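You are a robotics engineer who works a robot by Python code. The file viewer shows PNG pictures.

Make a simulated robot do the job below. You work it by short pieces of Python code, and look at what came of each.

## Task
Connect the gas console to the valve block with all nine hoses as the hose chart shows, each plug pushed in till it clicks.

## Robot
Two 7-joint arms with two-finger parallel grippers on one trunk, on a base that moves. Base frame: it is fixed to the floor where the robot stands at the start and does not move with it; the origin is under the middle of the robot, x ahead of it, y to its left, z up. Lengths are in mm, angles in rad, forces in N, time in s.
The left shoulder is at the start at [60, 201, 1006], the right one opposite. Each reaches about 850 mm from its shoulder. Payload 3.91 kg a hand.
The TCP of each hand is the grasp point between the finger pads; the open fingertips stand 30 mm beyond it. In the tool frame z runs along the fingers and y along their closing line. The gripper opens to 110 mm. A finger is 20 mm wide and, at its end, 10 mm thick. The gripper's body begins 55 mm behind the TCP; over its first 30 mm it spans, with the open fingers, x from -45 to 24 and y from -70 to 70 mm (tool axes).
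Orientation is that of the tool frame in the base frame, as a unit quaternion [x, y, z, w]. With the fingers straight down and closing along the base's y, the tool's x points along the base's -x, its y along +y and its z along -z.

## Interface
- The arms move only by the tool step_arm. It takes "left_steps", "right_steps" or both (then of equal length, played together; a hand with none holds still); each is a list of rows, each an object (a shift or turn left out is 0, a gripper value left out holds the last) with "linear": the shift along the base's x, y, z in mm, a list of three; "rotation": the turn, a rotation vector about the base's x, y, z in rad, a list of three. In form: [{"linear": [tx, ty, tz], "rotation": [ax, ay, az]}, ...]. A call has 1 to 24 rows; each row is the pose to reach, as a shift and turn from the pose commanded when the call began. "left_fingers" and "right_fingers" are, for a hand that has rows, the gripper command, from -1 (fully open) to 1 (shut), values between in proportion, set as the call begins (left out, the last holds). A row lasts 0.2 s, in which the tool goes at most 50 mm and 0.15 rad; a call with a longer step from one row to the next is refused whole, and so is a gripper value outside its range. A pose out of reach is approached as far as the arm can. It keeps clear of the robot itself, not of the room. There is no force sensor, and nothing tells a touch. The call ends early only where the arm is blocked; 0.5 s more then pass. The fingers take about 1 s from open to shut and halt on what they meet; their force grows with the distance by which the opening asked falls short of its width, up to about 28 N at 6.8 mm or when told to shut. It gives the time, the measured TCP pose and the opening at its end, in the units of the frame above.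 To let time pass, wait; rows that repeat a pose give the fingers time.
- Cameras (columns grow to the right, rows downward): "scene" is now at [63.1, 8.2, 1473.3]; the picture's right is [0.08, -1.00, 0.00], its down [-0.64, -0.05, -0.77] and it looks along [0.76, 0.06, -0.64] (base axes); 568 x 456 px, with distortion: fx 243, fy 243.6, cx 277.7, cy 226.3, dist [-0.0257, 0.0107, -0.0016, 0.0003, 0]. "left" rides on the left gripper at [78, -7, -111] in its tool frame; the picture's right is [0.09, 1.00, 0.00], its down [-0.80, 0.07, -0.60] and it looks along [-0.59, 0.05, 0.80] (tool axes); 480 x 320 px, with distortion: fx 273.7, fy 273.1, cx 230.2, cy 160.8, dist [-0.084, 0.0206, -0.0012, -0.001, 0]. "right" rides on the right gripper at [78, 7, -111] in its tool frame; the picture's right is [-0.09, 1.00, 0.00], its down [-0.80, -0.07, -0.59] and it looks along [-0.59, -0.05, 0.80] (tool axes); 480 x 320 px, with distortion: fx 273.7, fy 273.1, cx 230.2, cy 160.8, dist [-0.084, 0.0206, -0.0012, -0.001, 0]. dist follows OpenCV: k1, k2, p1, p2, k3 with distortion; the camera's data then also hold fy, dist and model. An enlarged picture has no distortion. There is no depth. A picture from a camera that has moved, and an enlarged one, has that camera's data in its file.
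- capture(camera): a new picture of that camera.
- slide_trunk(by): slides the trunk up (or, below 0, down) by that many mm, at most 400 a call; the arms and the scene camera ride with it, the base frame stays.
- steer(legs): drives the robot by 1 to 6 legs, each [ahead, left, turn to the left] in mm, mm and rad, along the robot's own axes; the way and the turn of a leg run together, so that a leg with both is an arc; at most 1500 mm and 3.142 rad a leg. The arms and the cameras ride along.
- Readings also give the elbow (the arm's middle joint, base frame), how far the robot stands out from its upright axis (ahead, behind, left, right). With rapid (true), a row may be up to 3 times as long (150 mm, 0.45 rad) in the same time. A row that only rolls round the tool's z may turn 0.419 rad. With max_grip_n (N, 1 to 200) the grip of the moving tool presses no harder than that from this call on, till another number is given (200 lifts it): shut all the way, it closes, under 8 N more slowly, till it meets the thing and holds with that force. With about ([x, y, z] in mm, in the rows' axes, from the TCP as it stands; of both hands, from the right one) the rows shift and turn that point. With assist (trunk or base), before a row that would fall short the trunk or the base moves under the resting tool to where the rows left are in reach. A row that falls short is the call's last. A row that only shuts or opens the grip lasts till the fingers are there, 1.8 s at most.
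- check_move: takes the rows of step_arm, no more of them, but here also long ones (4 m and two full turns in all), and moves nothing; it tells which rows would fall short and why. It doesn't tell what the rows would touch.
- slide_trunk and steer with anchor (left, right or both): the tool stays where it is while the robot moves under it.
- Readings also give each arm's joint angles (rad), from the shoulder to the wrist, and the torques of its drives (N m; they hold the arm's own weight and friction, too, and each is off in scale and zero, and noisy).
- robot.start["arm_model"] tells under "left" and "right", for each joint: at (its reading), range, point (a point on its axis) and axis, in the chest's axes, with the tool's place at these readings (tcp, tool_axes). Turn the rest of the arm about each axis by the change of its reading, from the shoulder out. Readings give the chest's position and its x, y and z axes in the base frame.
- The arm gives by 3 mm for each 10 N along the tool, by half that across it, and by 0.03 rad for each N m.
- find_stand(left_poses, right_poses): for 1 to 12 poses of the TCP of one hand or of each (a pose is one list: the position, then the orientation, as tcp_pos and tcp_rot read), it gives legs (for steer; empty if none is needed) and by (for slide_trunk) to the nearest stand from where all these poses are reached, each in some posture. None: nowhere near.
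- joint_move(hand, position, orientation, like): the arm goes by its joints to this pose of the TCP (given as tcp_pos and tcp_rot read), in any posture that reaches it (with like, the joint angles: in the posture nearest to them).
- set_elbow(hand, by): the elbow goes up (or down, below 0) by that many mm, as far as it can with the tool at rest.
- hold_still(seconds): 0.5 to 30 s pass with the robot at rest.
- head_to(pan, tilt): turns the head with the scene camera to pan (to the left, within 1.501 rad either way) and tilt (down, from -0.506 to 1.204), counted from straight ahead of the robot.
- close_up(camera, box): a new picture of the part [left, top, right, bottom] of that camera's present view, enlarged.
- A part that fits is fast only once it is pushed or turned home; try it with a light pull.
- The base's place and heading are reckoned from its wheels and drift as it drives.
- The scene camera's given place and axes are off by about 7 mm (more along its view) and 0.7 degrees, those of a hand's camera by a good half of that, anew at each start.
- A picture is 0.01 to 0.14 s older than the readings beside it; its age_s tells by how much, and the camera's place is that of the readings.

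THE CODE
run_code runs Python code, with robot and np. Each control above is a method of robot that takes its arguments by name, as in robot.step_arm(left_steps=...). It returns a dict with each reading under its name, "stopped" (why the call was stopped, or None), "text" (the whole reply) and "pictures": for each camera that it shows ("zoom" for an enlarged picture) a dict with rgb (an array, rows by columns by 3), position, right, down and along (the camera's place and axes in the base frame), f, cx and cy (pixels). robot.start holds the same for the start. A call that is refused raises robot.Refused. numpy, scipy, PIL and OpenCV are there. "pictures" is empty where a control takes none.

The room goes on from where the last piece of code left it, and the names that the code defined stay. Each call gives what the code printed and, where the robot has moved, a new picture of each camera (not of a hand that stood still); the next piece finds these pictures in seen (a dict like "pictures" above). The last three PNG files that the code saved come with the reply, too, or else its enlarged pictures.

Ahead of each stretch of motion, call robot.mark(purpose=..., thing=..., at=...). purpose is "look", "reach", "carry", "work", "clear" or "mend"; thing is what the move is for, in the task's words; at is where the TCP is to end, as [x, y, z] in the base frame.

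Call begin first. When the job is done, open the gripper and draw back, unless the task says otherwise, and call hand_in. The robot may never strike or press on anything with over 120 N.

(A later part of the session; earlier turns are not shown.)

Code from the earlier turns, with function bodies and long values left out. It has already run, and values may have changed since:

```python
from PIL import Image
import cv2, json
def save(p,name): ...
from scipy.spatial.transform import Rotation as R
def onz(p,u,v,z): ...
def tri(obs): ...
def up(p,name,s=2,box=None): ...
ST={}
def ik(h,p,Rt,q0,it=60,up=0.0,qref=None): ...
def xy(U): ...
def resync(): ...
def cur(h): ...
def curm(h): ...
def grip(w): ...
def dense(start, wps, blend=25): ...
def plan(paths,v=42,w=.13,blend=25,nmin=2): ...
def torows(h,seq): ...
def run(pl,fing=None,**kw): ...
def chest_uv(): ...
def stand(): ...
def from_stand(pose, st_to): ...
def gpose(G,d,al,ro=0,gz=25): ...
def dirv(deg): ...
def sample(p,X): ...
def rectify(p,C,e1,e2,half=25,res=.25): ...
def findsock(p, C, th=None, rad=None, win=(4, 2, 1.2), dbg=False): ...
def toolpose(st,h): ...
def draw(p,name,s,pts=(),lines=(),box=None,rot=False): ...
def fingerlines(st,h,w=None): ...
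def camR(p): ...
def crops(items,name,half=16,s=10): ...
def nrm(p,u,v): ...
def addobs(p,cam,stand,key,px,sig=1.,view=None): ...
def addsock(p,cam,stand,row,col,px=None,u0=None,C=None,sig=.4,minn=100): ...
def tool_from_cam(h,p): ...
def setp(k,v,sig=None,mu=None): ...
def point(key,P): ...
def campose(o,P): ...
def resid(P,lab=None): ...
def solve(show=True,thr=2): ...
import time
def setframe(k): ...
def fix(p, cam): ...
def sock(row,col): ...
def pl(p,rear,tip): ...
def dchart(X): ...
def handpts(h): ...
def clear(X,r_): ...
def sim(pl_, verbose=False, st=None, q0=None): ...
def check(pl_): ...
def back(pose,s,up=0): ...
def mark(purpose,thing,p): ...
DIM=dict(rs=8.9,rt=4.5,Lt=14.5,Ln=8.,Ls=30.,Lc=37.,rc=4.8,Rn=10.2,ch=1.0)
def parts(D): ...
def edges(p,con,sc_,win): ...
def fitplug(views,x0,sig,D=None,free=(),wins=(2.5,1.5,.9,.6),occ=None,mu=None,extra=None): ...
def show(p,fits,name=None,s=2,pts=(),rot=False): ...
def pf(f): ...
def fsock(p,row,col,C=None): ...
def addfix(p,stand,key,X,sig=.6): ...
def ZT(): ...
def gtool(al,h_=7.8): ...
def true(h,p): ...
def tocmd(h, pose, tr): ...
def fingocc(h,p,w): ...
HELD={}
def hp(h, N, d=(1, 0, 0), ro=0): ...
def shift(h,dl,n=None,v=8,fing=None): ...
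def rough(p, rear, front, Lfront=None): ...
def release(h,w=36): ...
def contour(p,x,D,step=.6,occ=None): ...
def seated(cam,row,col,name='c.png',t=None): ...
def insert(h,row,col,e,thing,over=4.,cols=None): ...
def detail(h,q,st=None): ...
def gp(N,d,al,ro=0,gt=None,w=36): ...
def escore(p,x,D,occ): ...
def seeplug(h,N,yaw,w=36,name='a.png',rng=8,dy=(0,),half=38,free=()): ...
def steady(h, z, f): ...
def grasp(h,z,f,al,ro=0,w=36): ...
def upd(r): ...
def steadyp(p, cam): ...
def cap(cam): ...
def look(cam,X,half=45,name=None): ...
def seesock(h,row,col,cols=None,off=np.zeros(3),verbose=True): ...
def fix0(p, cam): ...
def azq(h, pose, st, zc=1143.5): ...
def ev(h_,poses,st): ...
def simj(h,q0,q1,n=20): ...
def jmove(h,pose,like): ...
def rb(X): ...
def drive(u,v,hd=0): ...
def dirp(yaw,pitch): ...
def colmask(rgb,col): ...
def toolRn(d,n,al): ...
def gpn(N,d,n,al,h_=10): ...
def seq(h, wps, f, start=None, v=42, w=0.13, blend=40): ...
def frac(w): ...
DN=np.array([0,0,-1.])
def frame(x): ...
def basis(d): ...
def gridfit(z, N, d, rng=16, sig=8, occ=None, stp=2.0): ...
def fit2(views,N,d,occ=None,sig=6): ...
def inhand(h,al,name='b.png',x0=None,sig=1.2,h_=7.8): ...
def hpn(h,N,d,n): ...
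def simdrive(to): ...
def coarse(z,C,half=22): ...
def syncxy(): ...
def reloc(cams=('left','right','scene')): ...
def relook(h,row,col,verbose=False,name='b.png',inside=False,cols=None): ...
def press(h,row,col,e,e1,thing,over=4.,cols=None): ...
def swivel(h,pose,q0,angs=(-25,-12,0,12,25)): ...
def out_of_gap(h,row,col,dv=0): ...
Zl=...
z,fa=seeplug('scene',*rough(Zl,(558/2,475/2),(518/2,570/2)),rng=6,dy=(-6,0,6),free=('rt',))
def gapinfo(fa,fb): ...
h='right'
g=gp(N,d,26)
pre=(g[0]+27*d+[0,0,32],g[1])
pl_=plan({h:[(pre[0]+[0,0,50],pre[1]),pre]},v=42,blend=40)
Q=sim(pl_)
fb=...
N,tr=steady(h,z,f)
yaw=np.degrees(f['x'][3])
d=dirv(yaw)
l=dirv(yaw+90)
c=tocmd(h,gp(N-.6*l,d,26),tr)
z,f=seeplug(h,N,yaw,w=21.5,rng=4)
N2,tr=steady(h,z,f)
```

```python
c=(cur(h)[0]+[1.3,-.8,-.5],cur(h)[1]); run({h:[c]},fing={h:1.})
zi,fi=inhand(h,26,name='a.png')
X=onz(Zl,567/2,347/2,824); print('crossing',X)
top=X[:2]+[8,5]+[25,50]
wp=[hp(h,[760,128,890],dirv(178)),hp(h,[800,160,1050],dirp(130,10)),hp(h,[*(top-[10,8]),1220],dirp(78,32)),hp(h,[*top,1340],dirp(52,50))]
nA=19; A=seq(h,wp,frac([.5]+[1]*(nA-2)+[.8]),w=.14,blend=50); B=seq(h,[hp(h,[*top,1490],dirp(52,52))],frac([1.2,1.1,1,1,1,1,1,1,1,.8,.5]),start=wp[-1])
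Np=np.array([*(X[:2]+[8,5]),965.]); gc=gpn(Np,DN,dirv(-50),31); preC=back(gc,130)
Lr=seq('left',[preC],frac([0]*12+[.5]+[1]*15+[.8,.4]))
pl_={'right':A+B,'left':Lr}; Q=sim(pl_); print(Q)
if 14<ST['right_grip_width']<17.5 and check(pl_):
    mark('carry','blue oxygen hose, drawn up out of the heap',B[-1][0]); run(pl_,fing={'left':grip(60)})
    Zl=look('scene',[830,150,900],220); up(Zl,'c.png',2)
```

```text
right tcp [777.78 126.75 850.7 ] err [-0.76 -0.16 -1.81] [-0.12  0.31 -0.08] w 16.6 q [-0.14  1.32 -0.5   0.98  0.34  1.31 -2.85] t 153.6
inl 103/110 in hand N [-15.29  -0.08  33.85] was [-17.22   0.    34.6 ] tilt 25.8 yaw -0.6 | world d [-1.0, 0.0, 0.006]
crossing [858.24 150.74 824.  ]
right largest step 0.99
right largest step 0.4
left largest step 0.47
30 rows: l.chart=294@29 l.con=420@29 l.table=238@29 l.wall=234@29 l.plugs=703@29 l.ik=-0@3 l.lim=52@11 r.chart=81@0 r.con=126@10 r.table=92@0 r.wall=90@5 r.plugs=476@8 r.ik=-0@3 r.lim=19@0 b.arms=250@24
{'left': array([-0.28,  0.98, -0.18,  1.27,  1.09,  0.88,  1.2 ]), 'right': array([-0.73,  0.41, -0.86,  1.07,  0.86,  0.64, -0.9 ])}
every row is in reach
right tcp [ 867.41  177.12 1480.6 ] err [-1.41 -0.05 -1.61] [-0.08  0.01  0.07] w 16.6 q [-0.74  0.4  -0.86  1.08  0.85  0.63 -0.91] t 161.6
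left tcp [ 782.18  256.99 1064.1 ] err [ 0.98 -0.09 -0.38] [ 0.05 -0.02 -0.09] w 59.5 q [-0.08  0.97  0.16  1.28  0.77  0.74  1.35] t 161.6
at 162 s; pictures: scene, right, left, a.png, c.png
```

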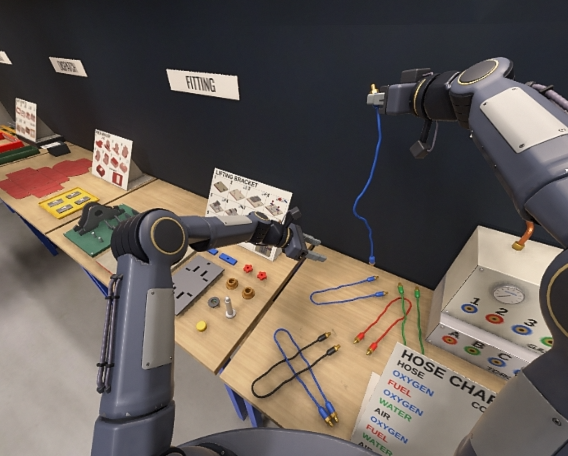

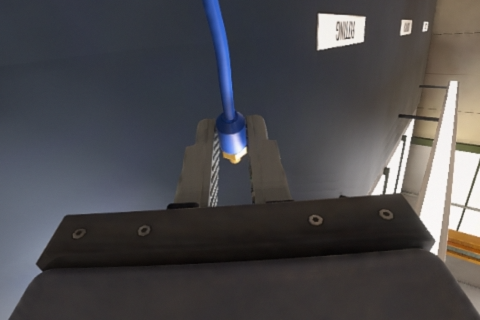

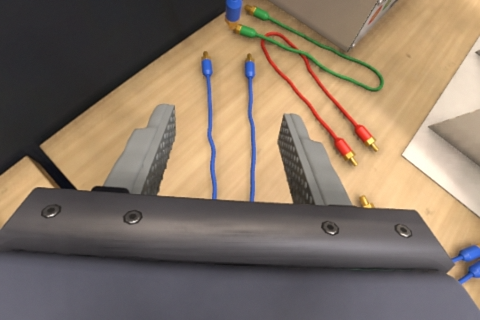

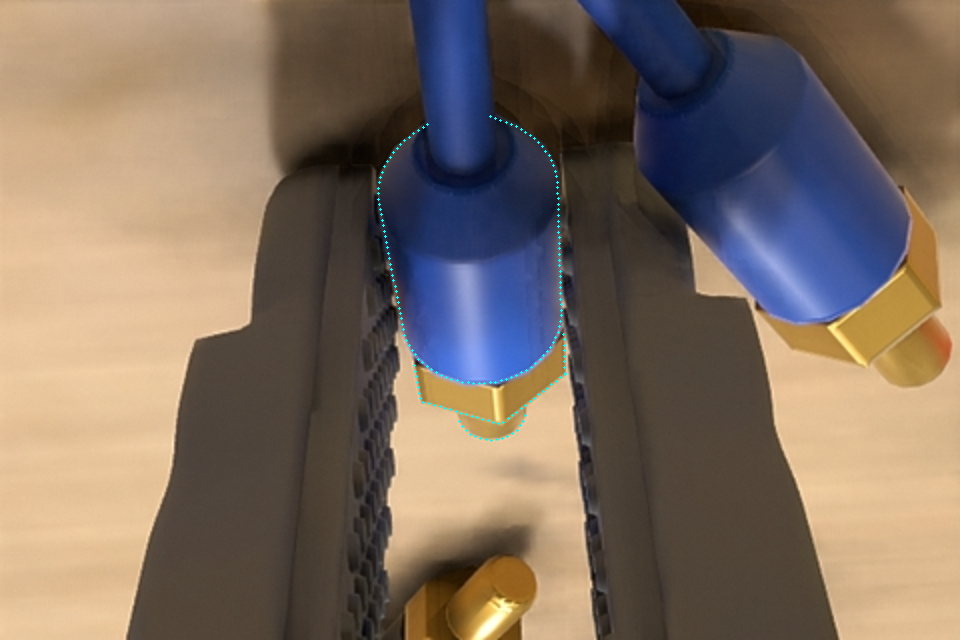

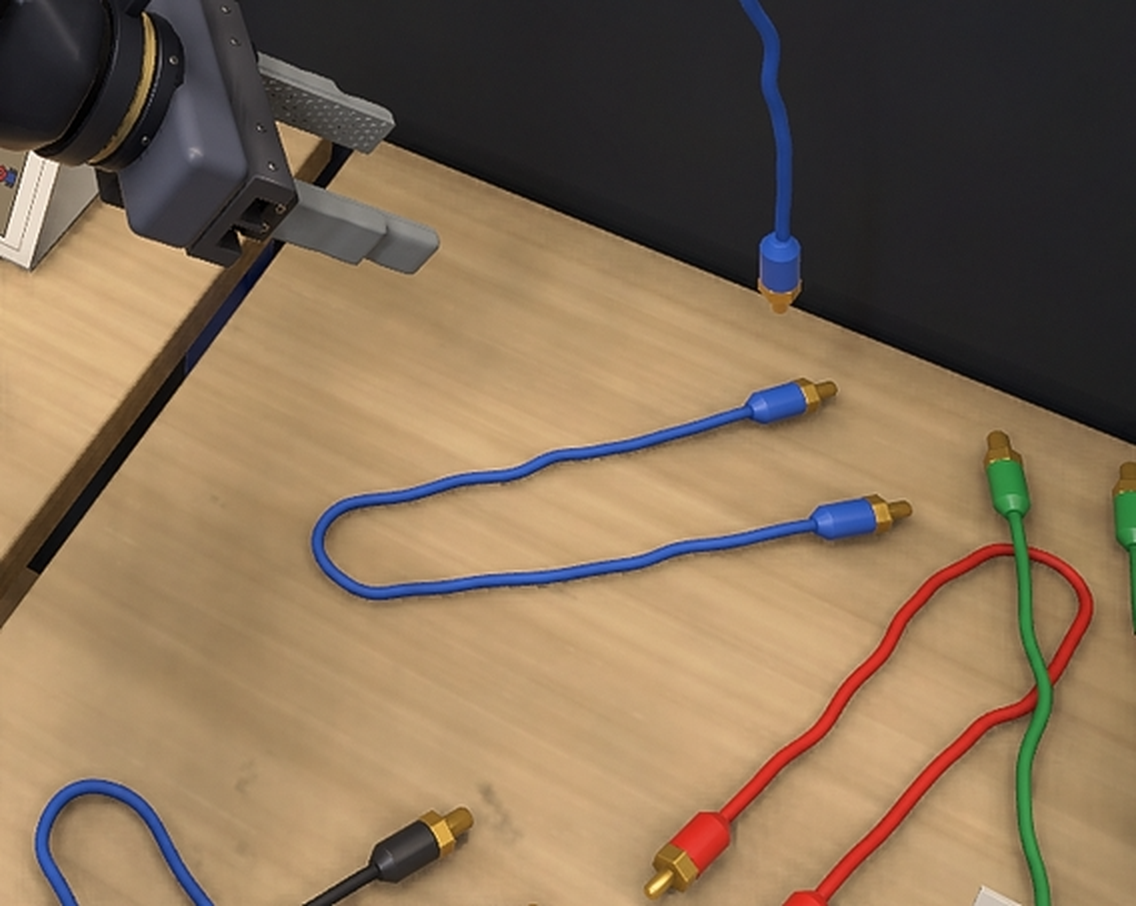

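```python
def blob(z,col):
    m=colmask(z['rgb'],col).astype(np.uint8); m=cv2.morphologyEx(m,cv2.MORPH_CLOSE,np.ones((5,5),np.uint8)); dt=cv2.distanceTransform(m,cv2.DIST_L2,5); ys,xs=np.where(dt>.85*dt.max()); return xs.mean(),ys.mean()
pS=cap('scene'); pL=cap('left'); X,e_=tri([(pS,371.5,260),(pL,233,12)]); print(X,e_)
for i in range(8):
    z=look('scene',X+[0,0,15],50); print(np.round(onz(z,*blob(z,'blue'),X[2]),1),end=' '); time.sleep(.12)
save(z,'a.png')
```

```text
[913.18  96.35 981.4 ] [1.5976073848494012, 1.5976073848493297]
[867.9 125.1 981.4] [899.8 108.7 981.4] [887.6 127.1 981.4] code82:3: RuntimeWarning: Mean of empty slice.
  m=colmask(z['rgb'],col).astype(np.uint8); m=cv2.morphologyEx(m,cv2.MORPH_CLOSE,np.ones((5,5),np.uint8)); dt=cv2.distanceTransform(m,cv2.DIST_L2,5); ys,xs=np.where(dt>.85*dt.max()); return xs.mean(),ys.mean()
numpy/_core/_methods.py:144: RuntimeWarning: invalid value encountered in scalar divide
  ret = ret.dtype.type(ret / rcount)
[nan nan nan] [nan nan nan] [945.1 169.6 981.4] [872.7 122.4 981.4] [896.7 114.4 981.4]
at 167 s; pictures: a.png
```

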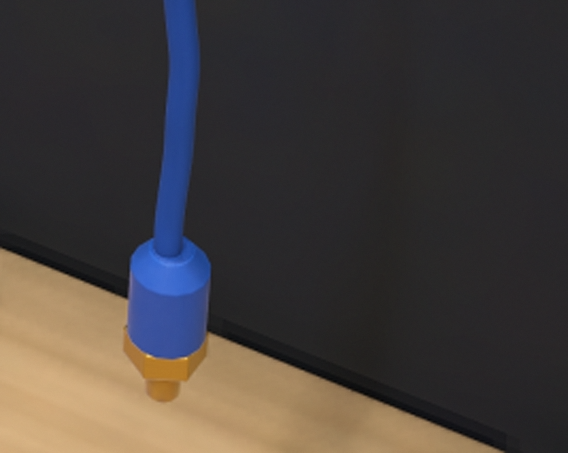

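```python
def still(hl,hc,hang,yaw,pitch,az,al,zt=1362,ztop=1425,nmove=8,standoff=110):
    off=58*dirv(yaw+14)[:2]; T=lambda z_: hp(hl,[*(np.array(hang)+off),z_],dirp(yaw,pitch))
    p0=cur(hl); mid=T(zt+35); A=seq(hl,[mid],frac([1]*nmove),start=p0)
    A+=[T(z_) for z_ in(zt+10,zt-8,zt-14,zt-14,zt-12,zt-9,zt-6,zt-3,zt,zt+3,zt+6,zt+10,zt+16,zt+28,(zt+28+ztop)/2+4,ztop)]
    gc=gpn([*hang,834+ztop-zt],DN,dirv(az),al); w1=back(gc,standoff+40); w2=back(gc,standoff-25)
    B=seq(hc,[w1],frac([1]*nmove))+seq(hc,[w2],frac([0]*7+[.5]+[1]*7+[.5]),start=w1)
    return {hl:A,hc:B},gc
pl_,gc=still('right','left',(715,222),52,52,-55,31); Q=sim(pl_); print(Q)
if check(pl_):
    mark('reach','blue oxygen hose, hanging plug for console 1',gc[0]); run(pl_)
    X=np.array([715,222,915.])
    for i in range(6):
        z=look('scene',X,55); print(np.round(onz(z,*blob(z,'blue'),X[2]),1),end=' '); time.sleep(.12)
    save(z,'a.png')
```

```text
right largest step 0.57
left largest step 0.55
left largest step 0.19
24 rows: l.chart=298@0 l.con=438@0 l.table=147@23 l.wall=252@0 l.plugs=714@0 l.ik=-0@15 l.lim=101@14 r.chart=176@23 r.con=338@0 r.table=269@23 r.wall=172@0 r.plugs=514@23 r.ik=-0@6 r.lim=73@23 b.arms=219@11
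{'left': array([-0.06,  0.94, -0.18,  1.62,  1.16,  0.93,  0.72]), 'right': array([-1.53,  0.35, -1.24,  1.62,  0.7 ,  0.19, -0.73])}
every row is in reach
right tcp [ 714.37  246.85 1415.4 ] err [-1.8   0.43 -1.81] [-0.07 -0.17 -0.27] w 16.6 q [-1.54  0.35 -1.26  1.63  0.71  0.19 -0.73] t 177.1
left tcp [661.1  299.45 973.  ] err [-0.14  0.68 -0.3 ] [-0.01 -0.13  0.24] w 59.5 q [0.23 0.94 0.23 1.62 0.81 0.72 0.91] t 177.1
[662.9 259.4 915. ] [700.7 226.3 915. ] [745.3 184.8 915. ] [755.3 171.9 915. ] [722.2 205.2 915. ] [679.9 249.4 915. ]
at 179 s; pictures: scene, right, left, a.png
```

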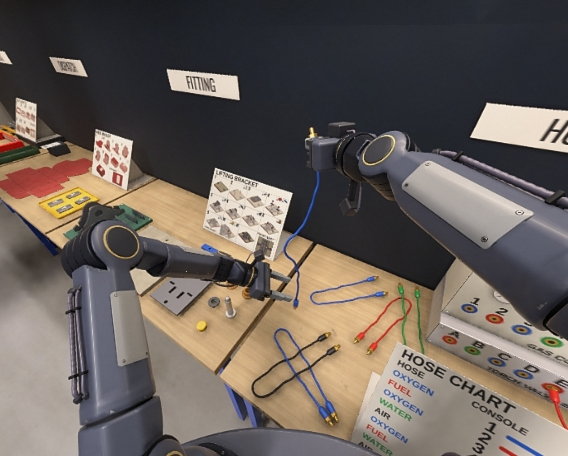

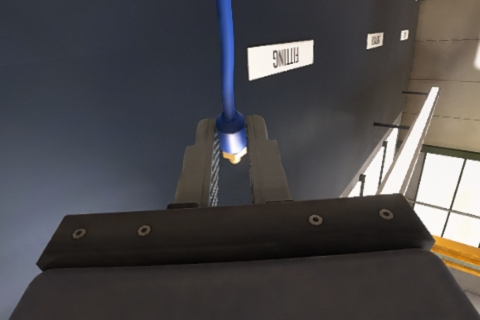

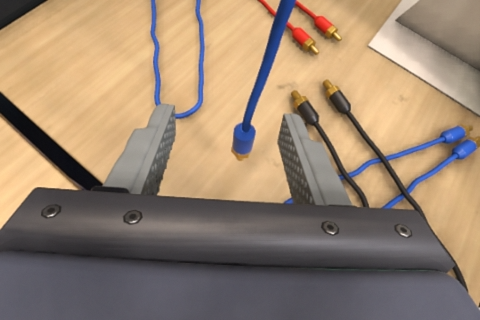

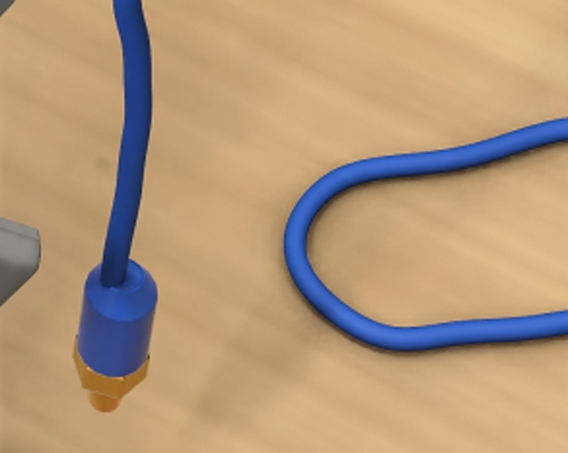

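```python
ob=[]
for i in range(10):
    z=look('left',np.array([715,222,925.]),110); m=colmask(z['rgb'],'blue'); ob.append(z)
Image.fromarray(np.vstack([np.hstack([z['rgb'] for z in ob[k:k+3]]) for k in(0,3,6)])).save('a.png')
```

```text
at 183 s; pictures: a.png
```

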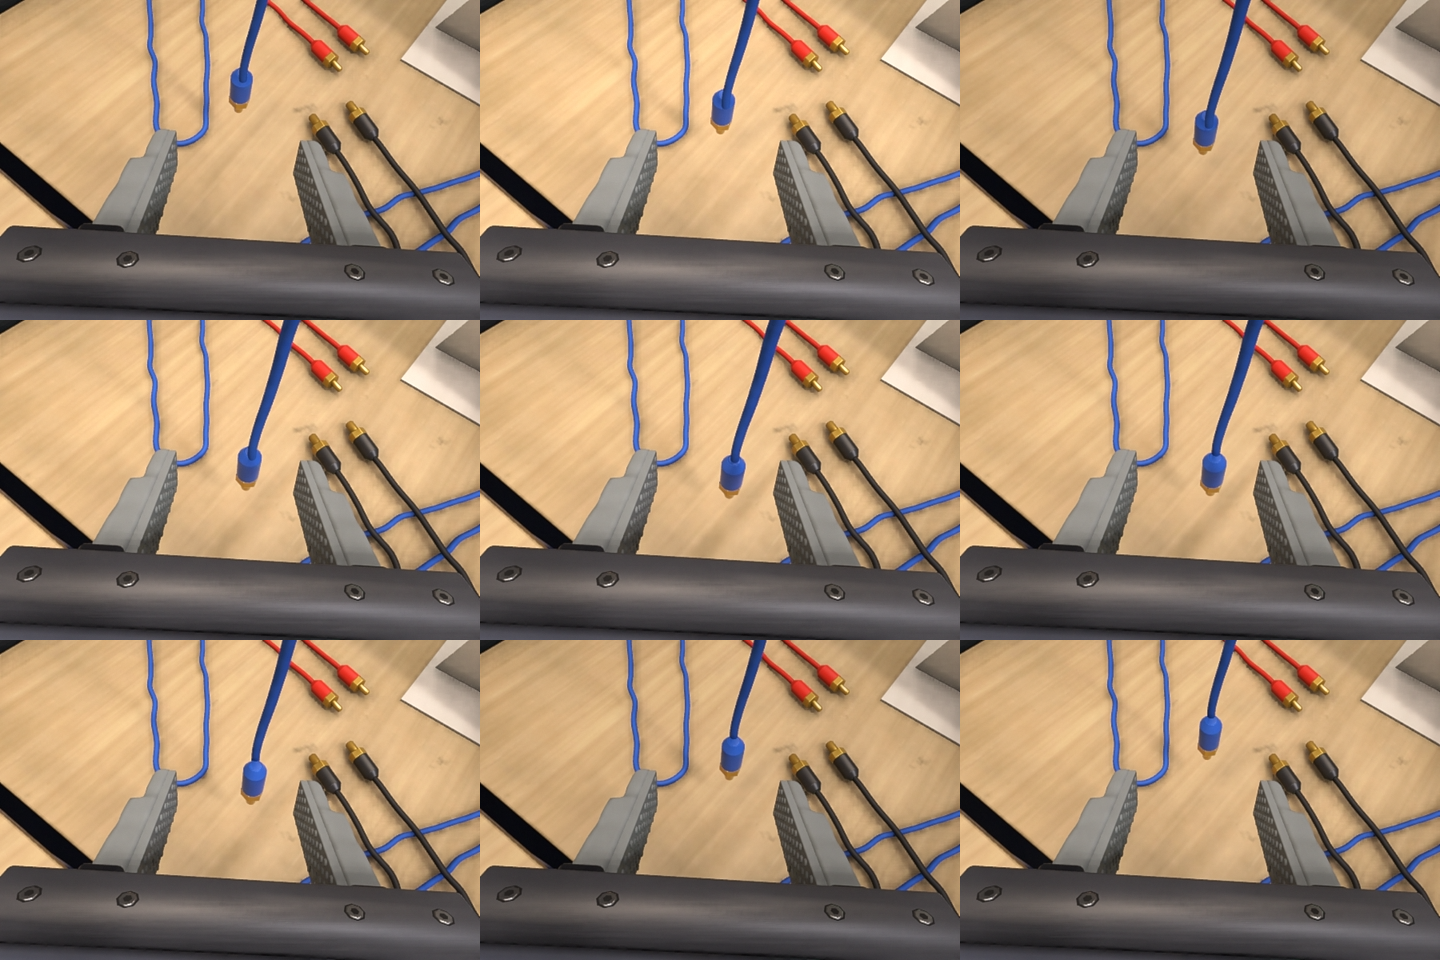

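```python
def swing(hc,X,col,n=14,half=(110,85)):
    X=np.array(X,float); out={}
    for cam,hf in zip((hc,'scene'),half):
        zs=[look(cam,X,hf) for i in range(n)]; px=np.array([blob(z,col) for z in zs]); out[cam]=(zs[0],px)
    c={k:(v[1].max(0)+v[1].min(0))/2 for k,v in out.items()}
    M,e_=tri([(out[k][0],*c[k]) for k in out]); print('middle of the sleeve',M,np.round(e_,1))
    for k,(z,px) in out.items():
        P_=np.array([onz(z,*a,M[2]) for a in px])[:,:2]-M[:2]; u_,s_,vt=np.linalg.svd(P_-P_.mean(0)); a=P_@vt.T
        print(k,'amplitudes',((a.max(0)-a.min(0))/2).round(1),'azimuth',np.degrees(np.arctan2(vt[0,1],vt[0,0])).round())
    save(z,'a.png'); return M
M=swing('left',[715,222,925],'blue',n=18)
```

```text
middle of the sleeve [712.45 215.8  914.57] [0.2 0.2]
left amplitudes [31.2  4.5] azimuth -48.0
scene amplitudes [25.8  4.6] azimuth 137.0
at 191 s; pictures: a.png
```

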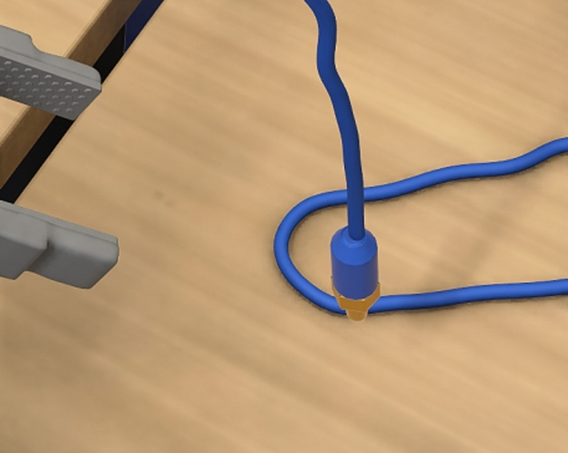

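```python
upd(robot.hold_still(seconds=20))
def catch_near(hc,Nh,dh,az,al,w=50):
    gc=gpn(Nh,dh,dirv(az),al,h_=10); pl_=plan({hc:[back(gc,38)]},v=30); sim(pl_); run(pl_,fing={hc:grip(w)})
    a,b_=look(hc,Nh+[0,0,10],42),look('scene',Nh+[0,0,10],42)
    fb=gridfit(b_,Nh,dh,rng=12); f=fit2([a,b_],fb['N'],fb['d'],occ=[fingocc(hc,a,w),None]); f['ims'][0].save('a.png'); f['ims'][1].save('b.png'); return a,f
def catch(hc,a,f,az,al,N=None):
    tr=true(hc,a); gc=gpn(f['N'] if N is None else N,f['d'],dirv(az),al,h_=10); c=tocmd(hc,gc,tr)
    run(plan({hc:[c]},v=20,nmin=3),fing={hc:grip(34)}); run({hc:[c]},fing={hc:1.})
    return inhand(hc,al,sig=2.5,h_=10,name='c.png')
a,f=catch_near('left',M-[0,0,20],DN,-55,31)
```

```text
4 rows: l.chart=281@3 l.con=457@3 l.table=120@3 l.wall=328@3 l.plugs=701@3 l.ik=-0@1 l.lim=102@3 b.arms=272@3
left tcp [682.67 259.56 946.6 ] err [ 0.87 -0.02 -0.06] [-0.09 -0.07  0.19] w 49.3 q [0.19 1.05 0.27 1.6  0.85 0.61 0.87] t 212.6
[714.38 215.08 888.27] [ 0.01 -0.07 -1.  ] 297 355
at 213 s; pictures: scene, left, a.png, b.png
```

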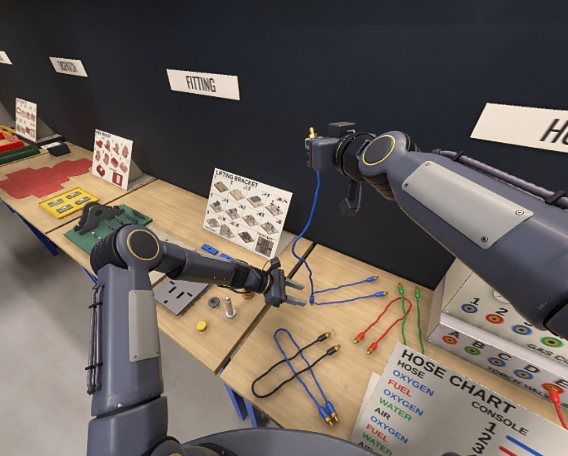

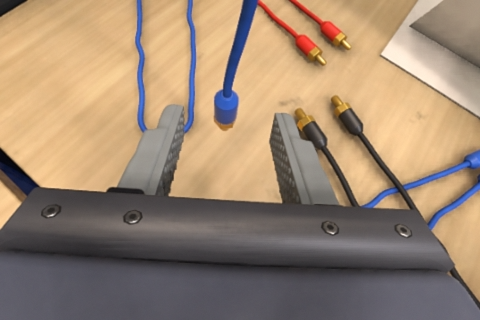

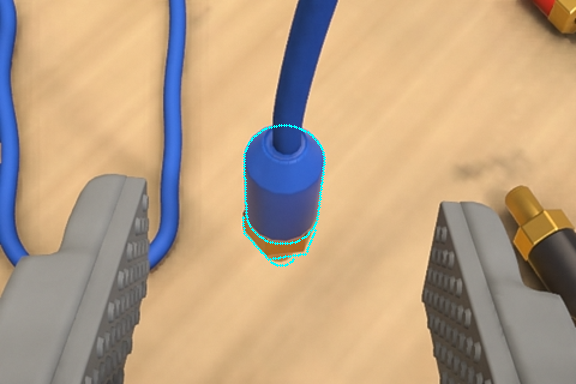

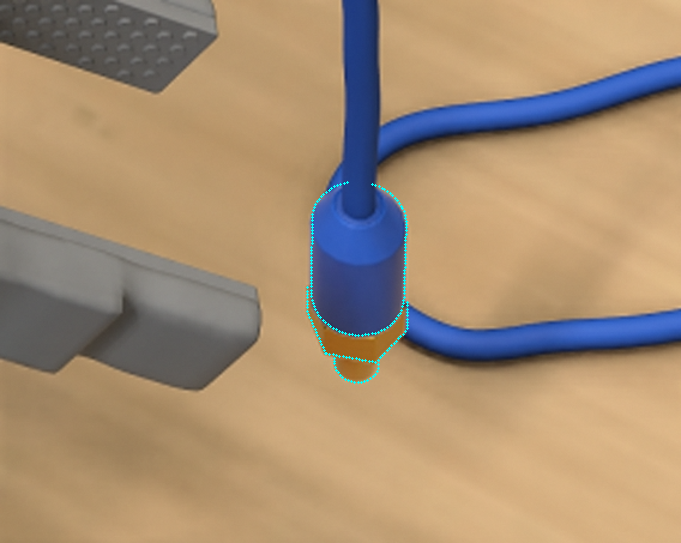

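```python
zi,fi=catch('left',a,f,-55,31,N=np.array([713.3,214.7,888.6]))
```

```text
left tcp [700.28 233.24 917.  ] err [-0.08 -0.9  -1.96] [-0.08 -0.01 -0.06] w 33.5 q [0.2  1.19 0.31 1.51 0.89 0.61 0.83] t 214.0
left tcp [700.28 233.24 917.2 ] err [-0.08 -0.9  -1.76] [-0.11  0.13 -0.14] w 15.7 q [0.2  1.19 0.31 1.51 0.89 0.61 0.83] t 214.7
inl 102/105 in hand N [-16.54  -0.01  36.17] was [-17.13   0.    34.64] tilt 31.2 yaw -0.3 | world d [0.017, -0.079, -0.997]
at 215 s; pictures: scene, left, c.png
```

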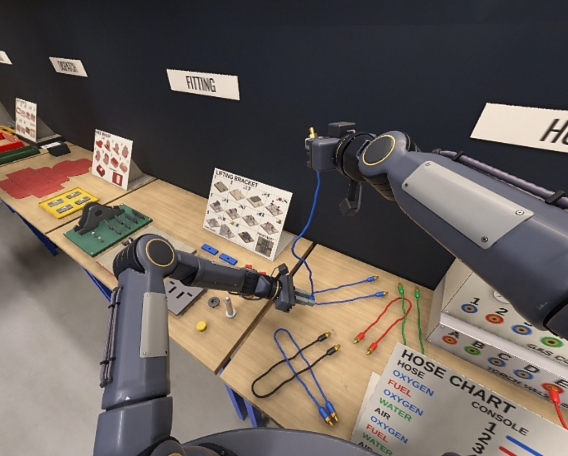

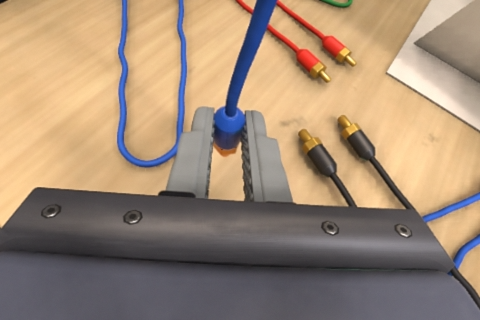

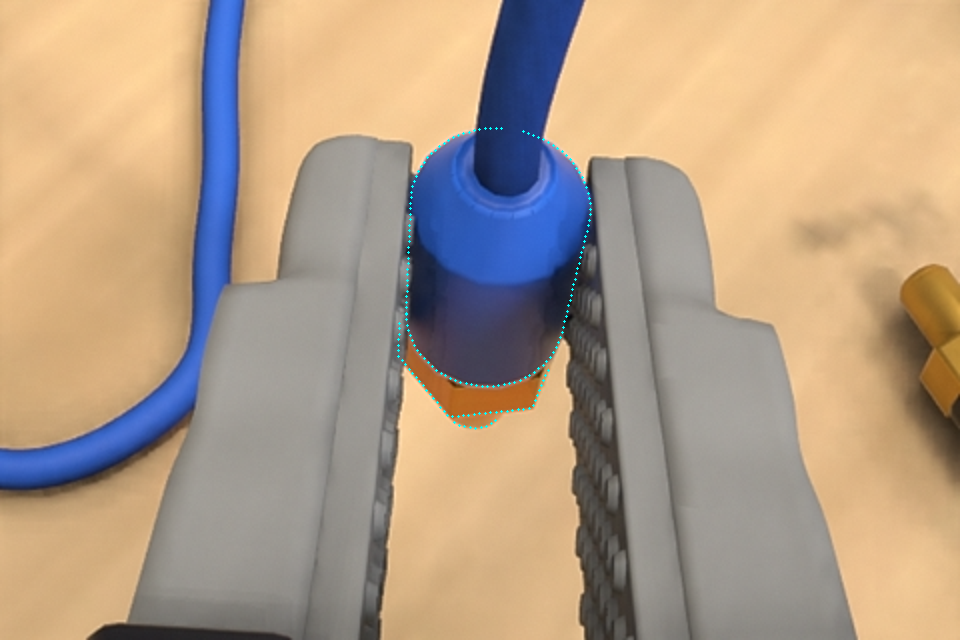

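```python
def carry(SI,NR,NL,az):
    cR=from_stand(hp('right',NR),SI); cL=from_stand(hp('left',NL),SI); hd=stand()[2]-SI[2]
    def Nof(h,pose): return pose[0]+pose[1]@HELD[h][0]
    l0=Nof('left',cur('left')); r0=Nof('right',cur('right')); l1=Nof('left',cL); r1=Nof('right',cR)
    wl=[hpn('left',l0+(l1-l0)*[.35,.45,.3],dirp(az+90,-40),dirv(az)),hp('left',l0+(l1-l0)*[.8,.88,.75],dirv(hd),ro=45),cL]
    wr=[hp('right',r0+(r1-r0)*[.7,.9,.5],dirp(hd+12,25)),cR]
    pl_=plan({'left':wl,'right':wr},v=42,w=.14,blend=50); Q=sim(pl_); print(Q); print([round(np.linalg.norm(a[0]-b_[0])) for a,b_ in zip(pl_['left'],pl_['right'])])
    return pl_
SI=(205,-200,0)
pl_=carry(SI,[780,-325,1130],[780,-65,1130],-55)
if check(pl_):
    mark('carry','blue oxygen hose to valve block C and console 1',hp('right',sock('b',3))[0]); run(pl_)
    if simdrive(SI)>15:
        drive(*SI); syncxy(); ob=reloc()
save(cap('right'),'a.png')
```

```text
21 rows: l.chart=264@0 l.con=432@0 l.table=92@0 l.wall=315@0 l.plugs=677@0 l.ik=-0@3 l.lim=74@8 r.chart=175@20 r.con=268@20 r.table=269@4 r.wall=257@20 r.plugs=514@4 r.ik=-0@17 r.lim=66@4 b.arms=132@20
{'left': array([-0.91,  0.5 , -0.79,  1.73, -0.17,  0.58,  0.29]), 'right': array([-1.11,  0.77, -1.21,  1.62,  0.46,  0.78, -0.17])}
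[488, 466, 445, 426, 408, 391, 375, 358, 343, 329, 316, 306, 296, 289, 281, 272, 265, 261, 259, 259, 260]
every row is in reach
left tcp [ 628.67  393.47 1152.  ] err [ 0.25 -0.05 -0.34] [ 0.11 -0.11 -0.24] w 15.7 q [-0.63  0.41 -0.4   1.73 -0.51  0.63  0.56] t 219.6
right tcp [ 756.09  167.53 1153.5 ] err [-0.22  0.34 -0.32] [ 0.22 -0.01 -0.08] w 16.6 q [-1.16  0.87 -1.36  1.63  0.67  0.84 -0.31] t 219.6
l.chart=102 l.con=99 l.table=270 l.wall=247 l.plugs=395 r.chart=115 r.con=32 r.table=270 r.wall=213 r.plugs=219 legL=43 legR=293
left carried cmd - measured [-1.42 -2.84 -0.16] [0.07 0.05 0.04]
right carried cmd - measured [-1.25 -3.15 -0.28] [-0.01  0.11  0.01]
drive None [ 200.16 -205.42    0.48] 221.8
[('l', 'c', 1), ('l', 'c', 2), ('r', 'c', 1), ('r', 'c', 2), ('r', 'c', 3), ('r', 'c', 4), ('r', 'c', 5), ('r', 'c', 6), ('s', 'c', 1), ('s', 'c', 2), ('s', 'c', 3), ('s', 'b', 1)]
shift [0.36 5.48] turn 0.16 {'left': [-0.0, 0.0, -0.2], 'right': [0.2, -0.1, 0.3], 'scene': [-0.1, 0.1, -0.1]} cost 0.5
stand [ 200.42 -209.05    0.32]
at 222 s; pictures: scene, right, left, a.png
```

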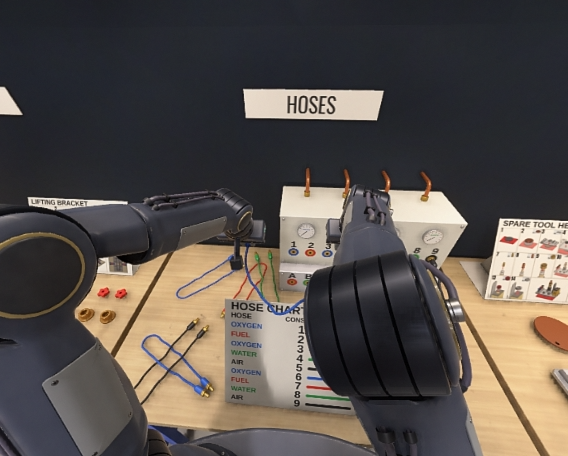

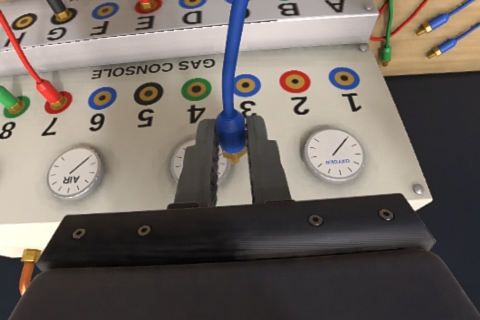

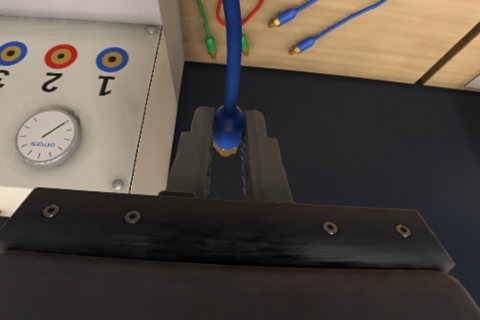

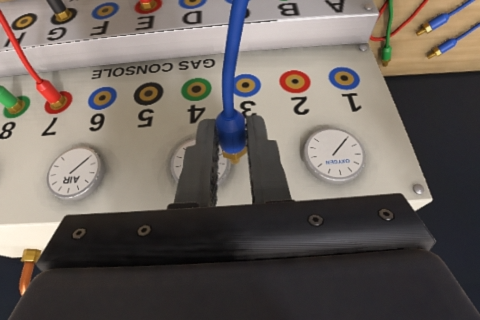

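```python
z=look('scene',[620,-130,1080],110); up(z,'a.png',2)
```

```text
at 222 s; pictures: a.png
```

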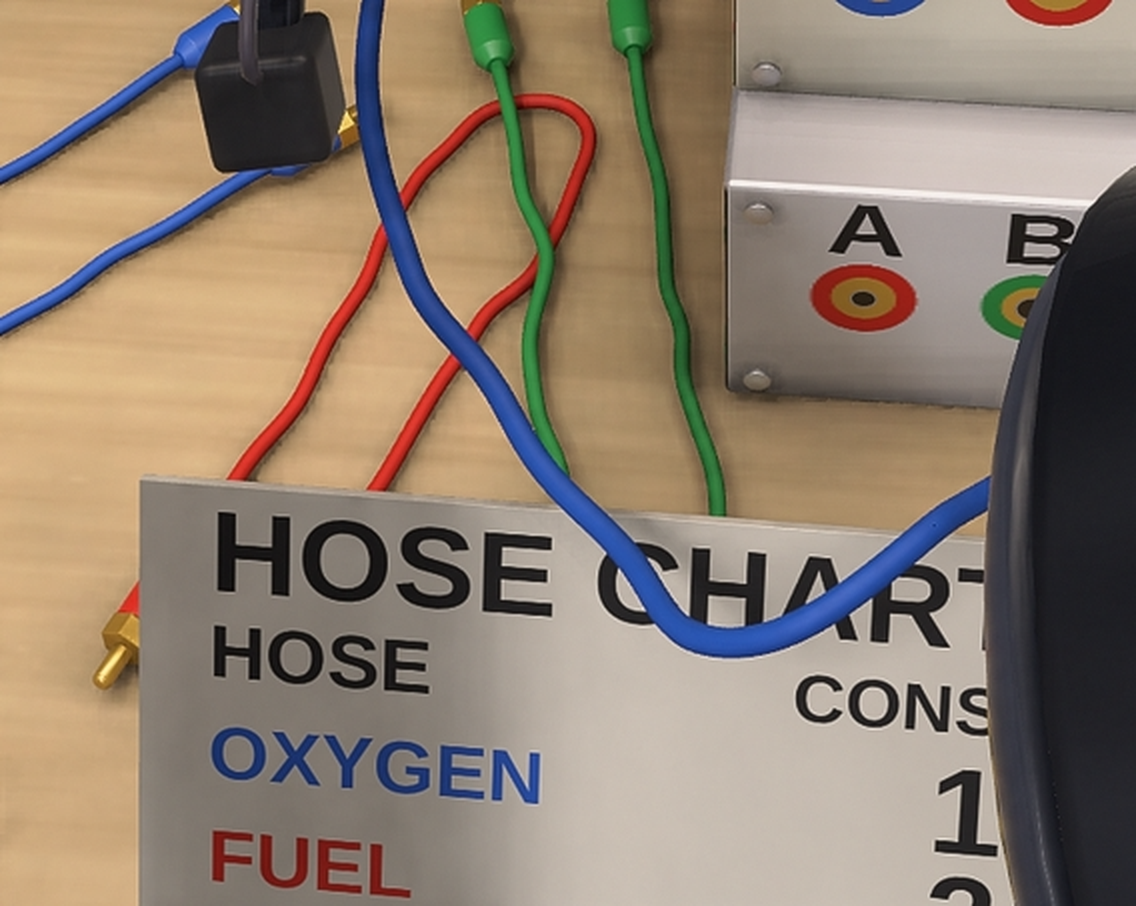

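```python
h='right'; S=sock('b',3); pre=hp(h,S-[24,0,0])
pl_=plan({h:[hp(h,[797,-322,1075],dirp(0,-8)),hp(h,[797,-316,1010],dirp(0,-10))],'left':[hp('left',[805,45,1075])]},v=32,blend=30); Q=sim(pl_)
pl2=None
if check(pl_):
    mark('carry','blue oxygen hose plug to valve block C',hp(h,S)[0]); run(pl_)
    z=look('scene',[620,-130,1080],130); up(z,'a.png',2)
    pl_=plan({h:[hp(h,[795,S[1],930],dirp(0,-8)),pre]},v=30,blend=30); Q=sim(pl_); print(detail(h,ST['right_joint angles']))
    C,Rc=chest_uv(); q,_=ik(h,Rc.T@(pre[0]-C),Rc.T@pre[1],ST['right_joint angles']); print('predicted',q,detail(h,q)); swivel(h,pre,q)
```

```text
6 rows: l.chart=70@3 l.con=137@1 l.table=270@0 l.wall=264@5 l.plugs=426@0 l.ik=-0@1 l.lim=91@1 r.chart=46@5 r.con=53@5 r.table=265@5 r.wall=242@5 r.plugs=187@5 r.ik=-0@0 r.lim=106@0 b.arms=143@0
every row is in reach
right tcp [ 773.71 -315.27 1037.2 ] err [ 0.63  0.64 -1.21] [-0.11 -0.15  0.22] w 16.6 q [-0.9   1.07 -1.14  1.52  0.75  0.84 -0.32] t 224.1
left tcp [ 773.17   46.44 1097.5 ] err [1.07 1.43 0.16] [-0.18 -0.01 -0.22] w 15.7 q [-0.23  0.44 -0.3   1.71 -0.37  0.46  0.17] t 224.1
6 rows: r.chart=24@5 r.con=54@0 r.table=122@5 r.wall=243@0 r.plugs=85@5 r.ik=-0@1 r.lim=94@4 b.arms=197@0
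cam=46 brkt=80 flange=113 link1=116 | elbow [ 446. -244. 1377.]
predicted [-0.67  1.14 -0.74  1.69  1.04  0.21 -0.66] cam=24 fore0=27 fore1=27 wrist=29 | elbow [ 504. -274. 1341.]
  swivel -25 fore1=17 fore0=23 cam=24 fore2=25 | elbow [ 481. -199. 1297.]
  swivel -12 fore1=24 cam=24 fore0=25 wrist=29 | elbow [ 495. -244. 1328.]
  swivel 0 cam=24 fore0=27 fore1=29 wrist=29 | elbow [ 510. -297. 1348.]
  swivel 12 cam=24 fore0=29 wrist=29 fore1=31 | elbow [ 522. -346. 1353.]
  swivel 25 cam=24 wrist=29 fore0=30 fore1=32 | elbow [ 535. -406. 1346.]
at 224 s; pictures: scene, right, left, a.png
```

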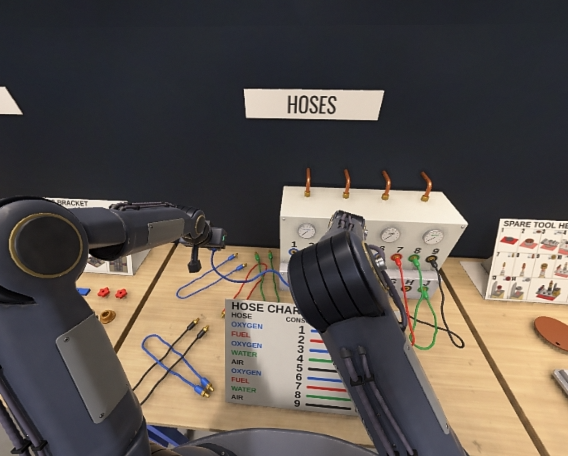

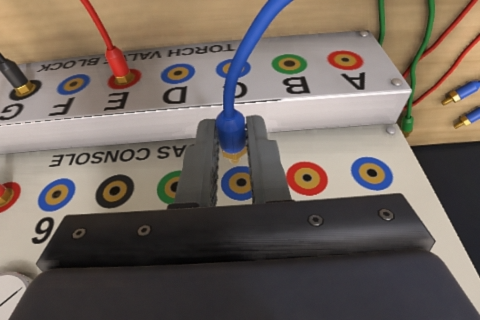

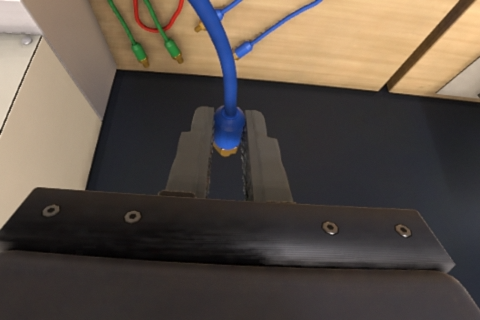

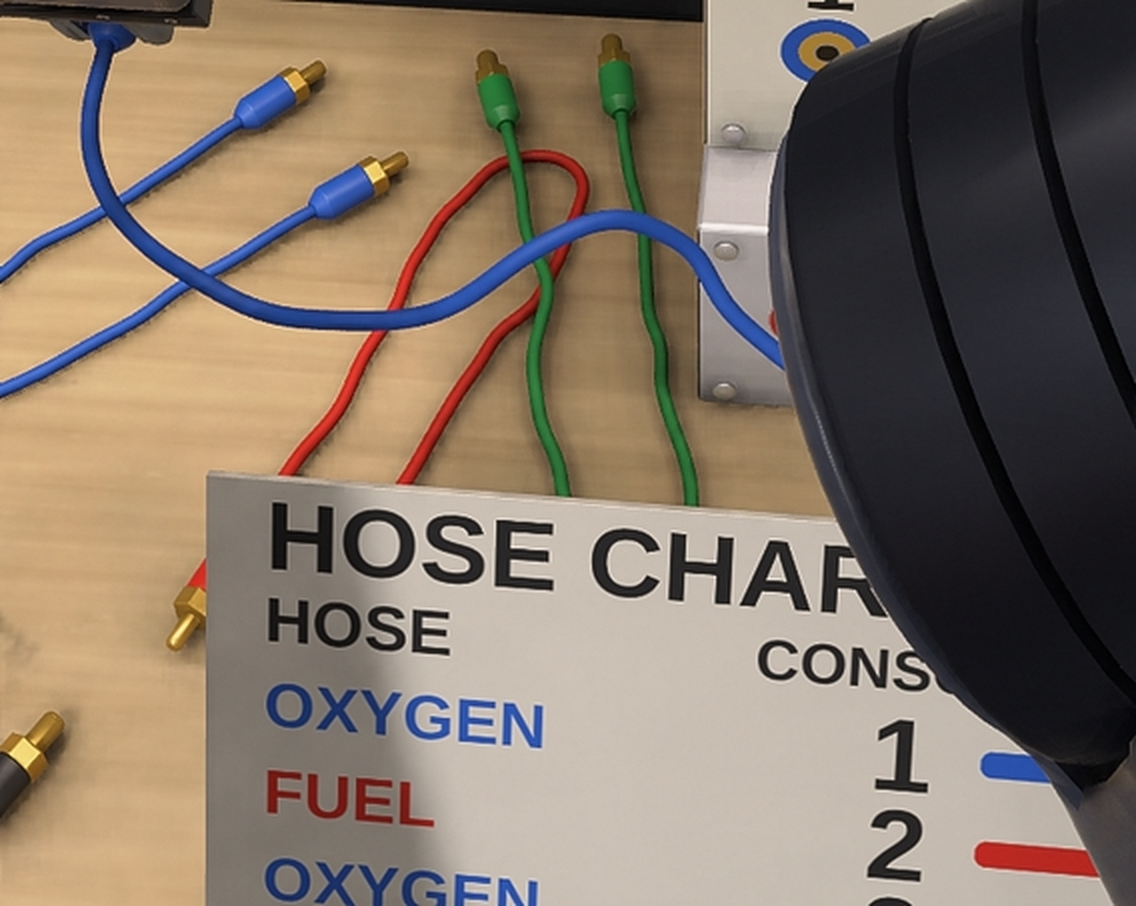

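```python
pl_=plan({h:[hp(h,[795,S[1],930],dirp(0,-8)),pre],'left':[hp('left',[810,-20,1050])]},v=30,blend=30); Q=sim(pl_)
run(pl_); print(detail(h,ST['right_joint angles']))
e=relook(h,'b',3,verbose=True)
```

```text
6 rows: l.chart=34@5 l.con=115@5 l.table=269@5 l.wall=259@5 l.plugs=404@5 l.ik=-0@4 l.lim=92@4 r.chart=24@5 r.con=54@0 r.table=122@5 r.wall=243@0 r.plugs=85@5 r.ik=-0@1 r.lim=94@4 b.arms=179@3
right tcp [ 772.12 -310.93  903.8 ] err [0.63 1.69 0.4 ] [-0.26  0.08 -0.11] w 16.6 q [-0.69  1.15 -0.74  1.69  1.03  0.21 -0.64] t 226.4
left tcp [ 777.45  -21.26 1072.5 ] err [ 0.36 -1.27  0.16] [-0.07 -0.03 -0.19] w 15.7 q [-0.43  0.56 -0.4   1.74 -0.43  0.39  0.39] t 226.4
cam=23 fore0=26 fore1=27 wrist=29 | elbow [ 502. -271. 1341.]
   b 1 [ 0.    0.25 -0.15] 180 0.11 [18.1  11.15]
   b 2 [ 0.    0.31 -0.11] 180 0.1 [18.13 11.14]
   b 3 [0.   0.53 0.  ] 97 0.14 [18.1  11.07]
   b 4 [ 0.    0.66 -0.04] 180 0.1 [18.13 11.12]
panel shift [ 0.25  0.46 -0.2 ] sd [0.09 0.04 0.06] n 4
inl 105/113 in hand N [-15.27   0.04  33.29] was [-15.29  -0.08  33.85] tilt 23.5 yaw 0.2 | world d [0.999, 0.003, 0.038]
>> tip - socket [-9.73  1.73  1.23] nut - socket [-23.72   1.69   0.69]  true-cmd [0.55 1.69 0.22] | torques [-7.16, -10.84, -1.73, -4.49, 0.14, -0.45, -0.05]
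at 226 s; pictures: scene, right, left, b.png
```

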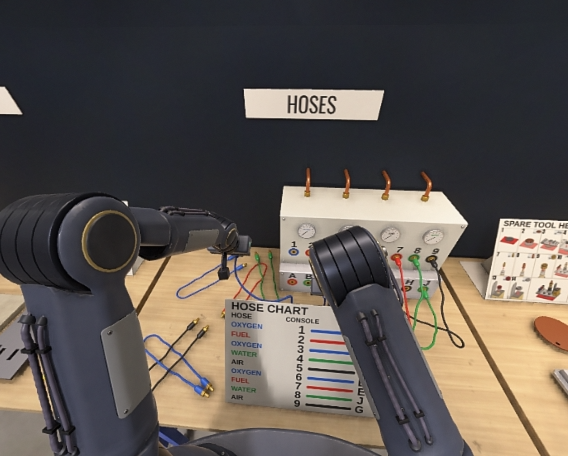

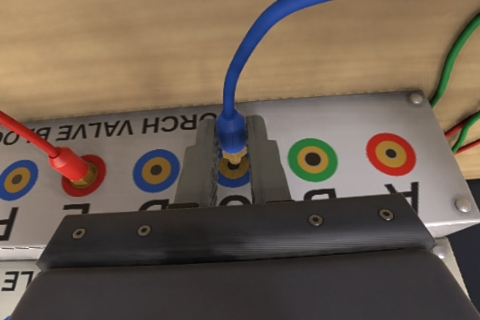

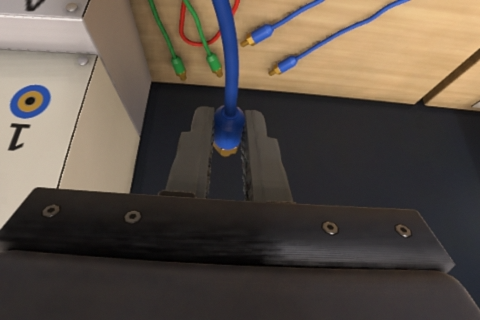

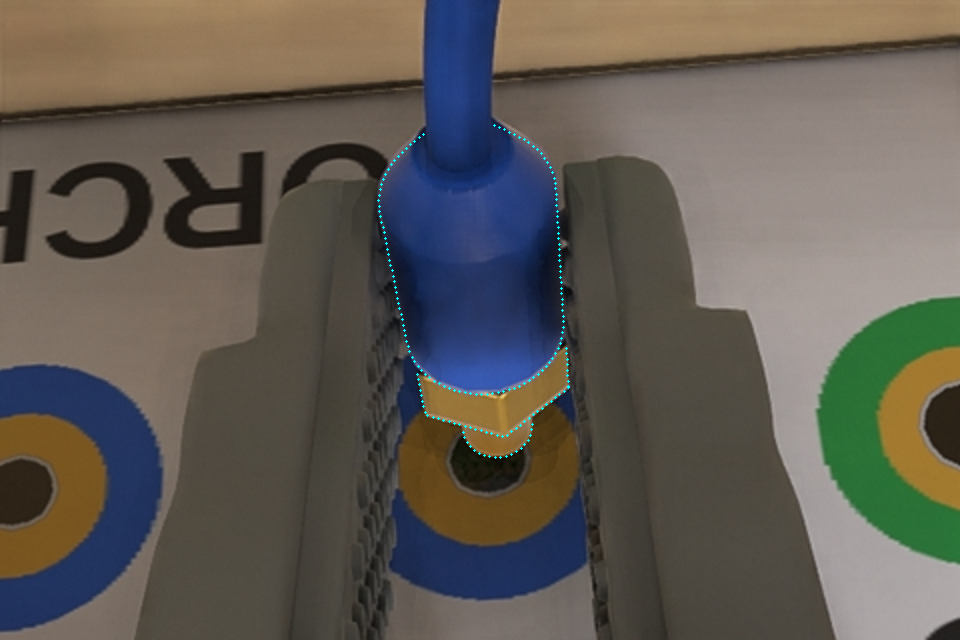

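```python
def insert(h,row,col,e,thing,over=4.,cols=None):
    p,Rm=cur(h); c=np.array([0,-e['tip'][1],-e['tip'][2]]); s=-e['tip'][0]
    rv=np.cross(e['d'],[1,0,0])
    if np.linalg.norm(rv)>.018:
        Rc=R.from_rotvec(rv).as_matrix(); tip=Rm@(HELD[h][0]+14*HELD[h][1]); p=p+tip-Rc@tip; Rm=Rc@Rm
    mark('work',thing,p+c+[s+14,0,0])
    run({h:[(p+c+[a,0,0],Rm) for a in(s*.3,s*.7,s+1,s+5)]})
    e1=relook(h,row,col,inside=True,cols=cols); dl=e1['lag']-e['lag']
    if dl[0]<-2.8 or e1['gap']<-12.3: print('NOT ENTERED',dl); return False,e1
    return press(h,row,col,e,e1,thing,over,cols)
ok,e3=insert(h,'b',3,e,'blue oxygen hose plug into valve block C')
```

```text
right tcp [ 786.19 -312.45  903.7 ] err [-0.95  1.78 -0.08] [-0.05 -0.02  0.14] w 16.6 q [-0.7   1.21 -0.83  1.61  1.02  0.34 -0.58] t 227.5
panel shift [-1.94 -0.31  0.51] sd [0.08 0.04 0.06] n 4
inl 88/95 in hand N [-15.21   0.12  32.88] was [-15.27   0.04  33.29] tilt 22.1 yaw 0.5 | world d [1.0, 0.008, 0.024]
>> tip - socket [2.95 0.1  0.54] nut - socket [-11.04  -0.01   0.2 ] gap if on axis -10.73 (ray 0.4) true-cmd [-1.25  1.38  0.1 ] | torques [-5.81, -11.75, -3.17, -5.14, 0.12, -1.34, -0.04]
right tcp [ 796.21 -312.48  902.8 ] err [-3.93  1.75 -0.98] [-0.14  0.81  0.1 ] w 16.6 q [-0.7   1.24 -0.86  1.55  1.    0.39 -0.54] t 228.7
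panel shift [-0.8  -0.86  0.18] sd [0.08 0.04 0.06] n 4
inl 89/95 in hand N [-15.09   0.07  32.43] was [-15.21   0.12  32.88] tilt 20.3 yaw 0.0 | world d [0.999, -0.001, 0.044]
>> tip - socket [11.8   0.07  0.84] nut - socket [-2.18  0.09  0.22] gap if on axis -1.85 (ray 0.4) true-cmd [-4.85  1.6   0.03] | torques [-5.32, -12.24, -3.24, -8.34, 0.7, -2.92, -0.05]
NOT HOME [-5.4  -0.09 -0.2 ]
at 229 s; pictures: scene, right, b.png
```

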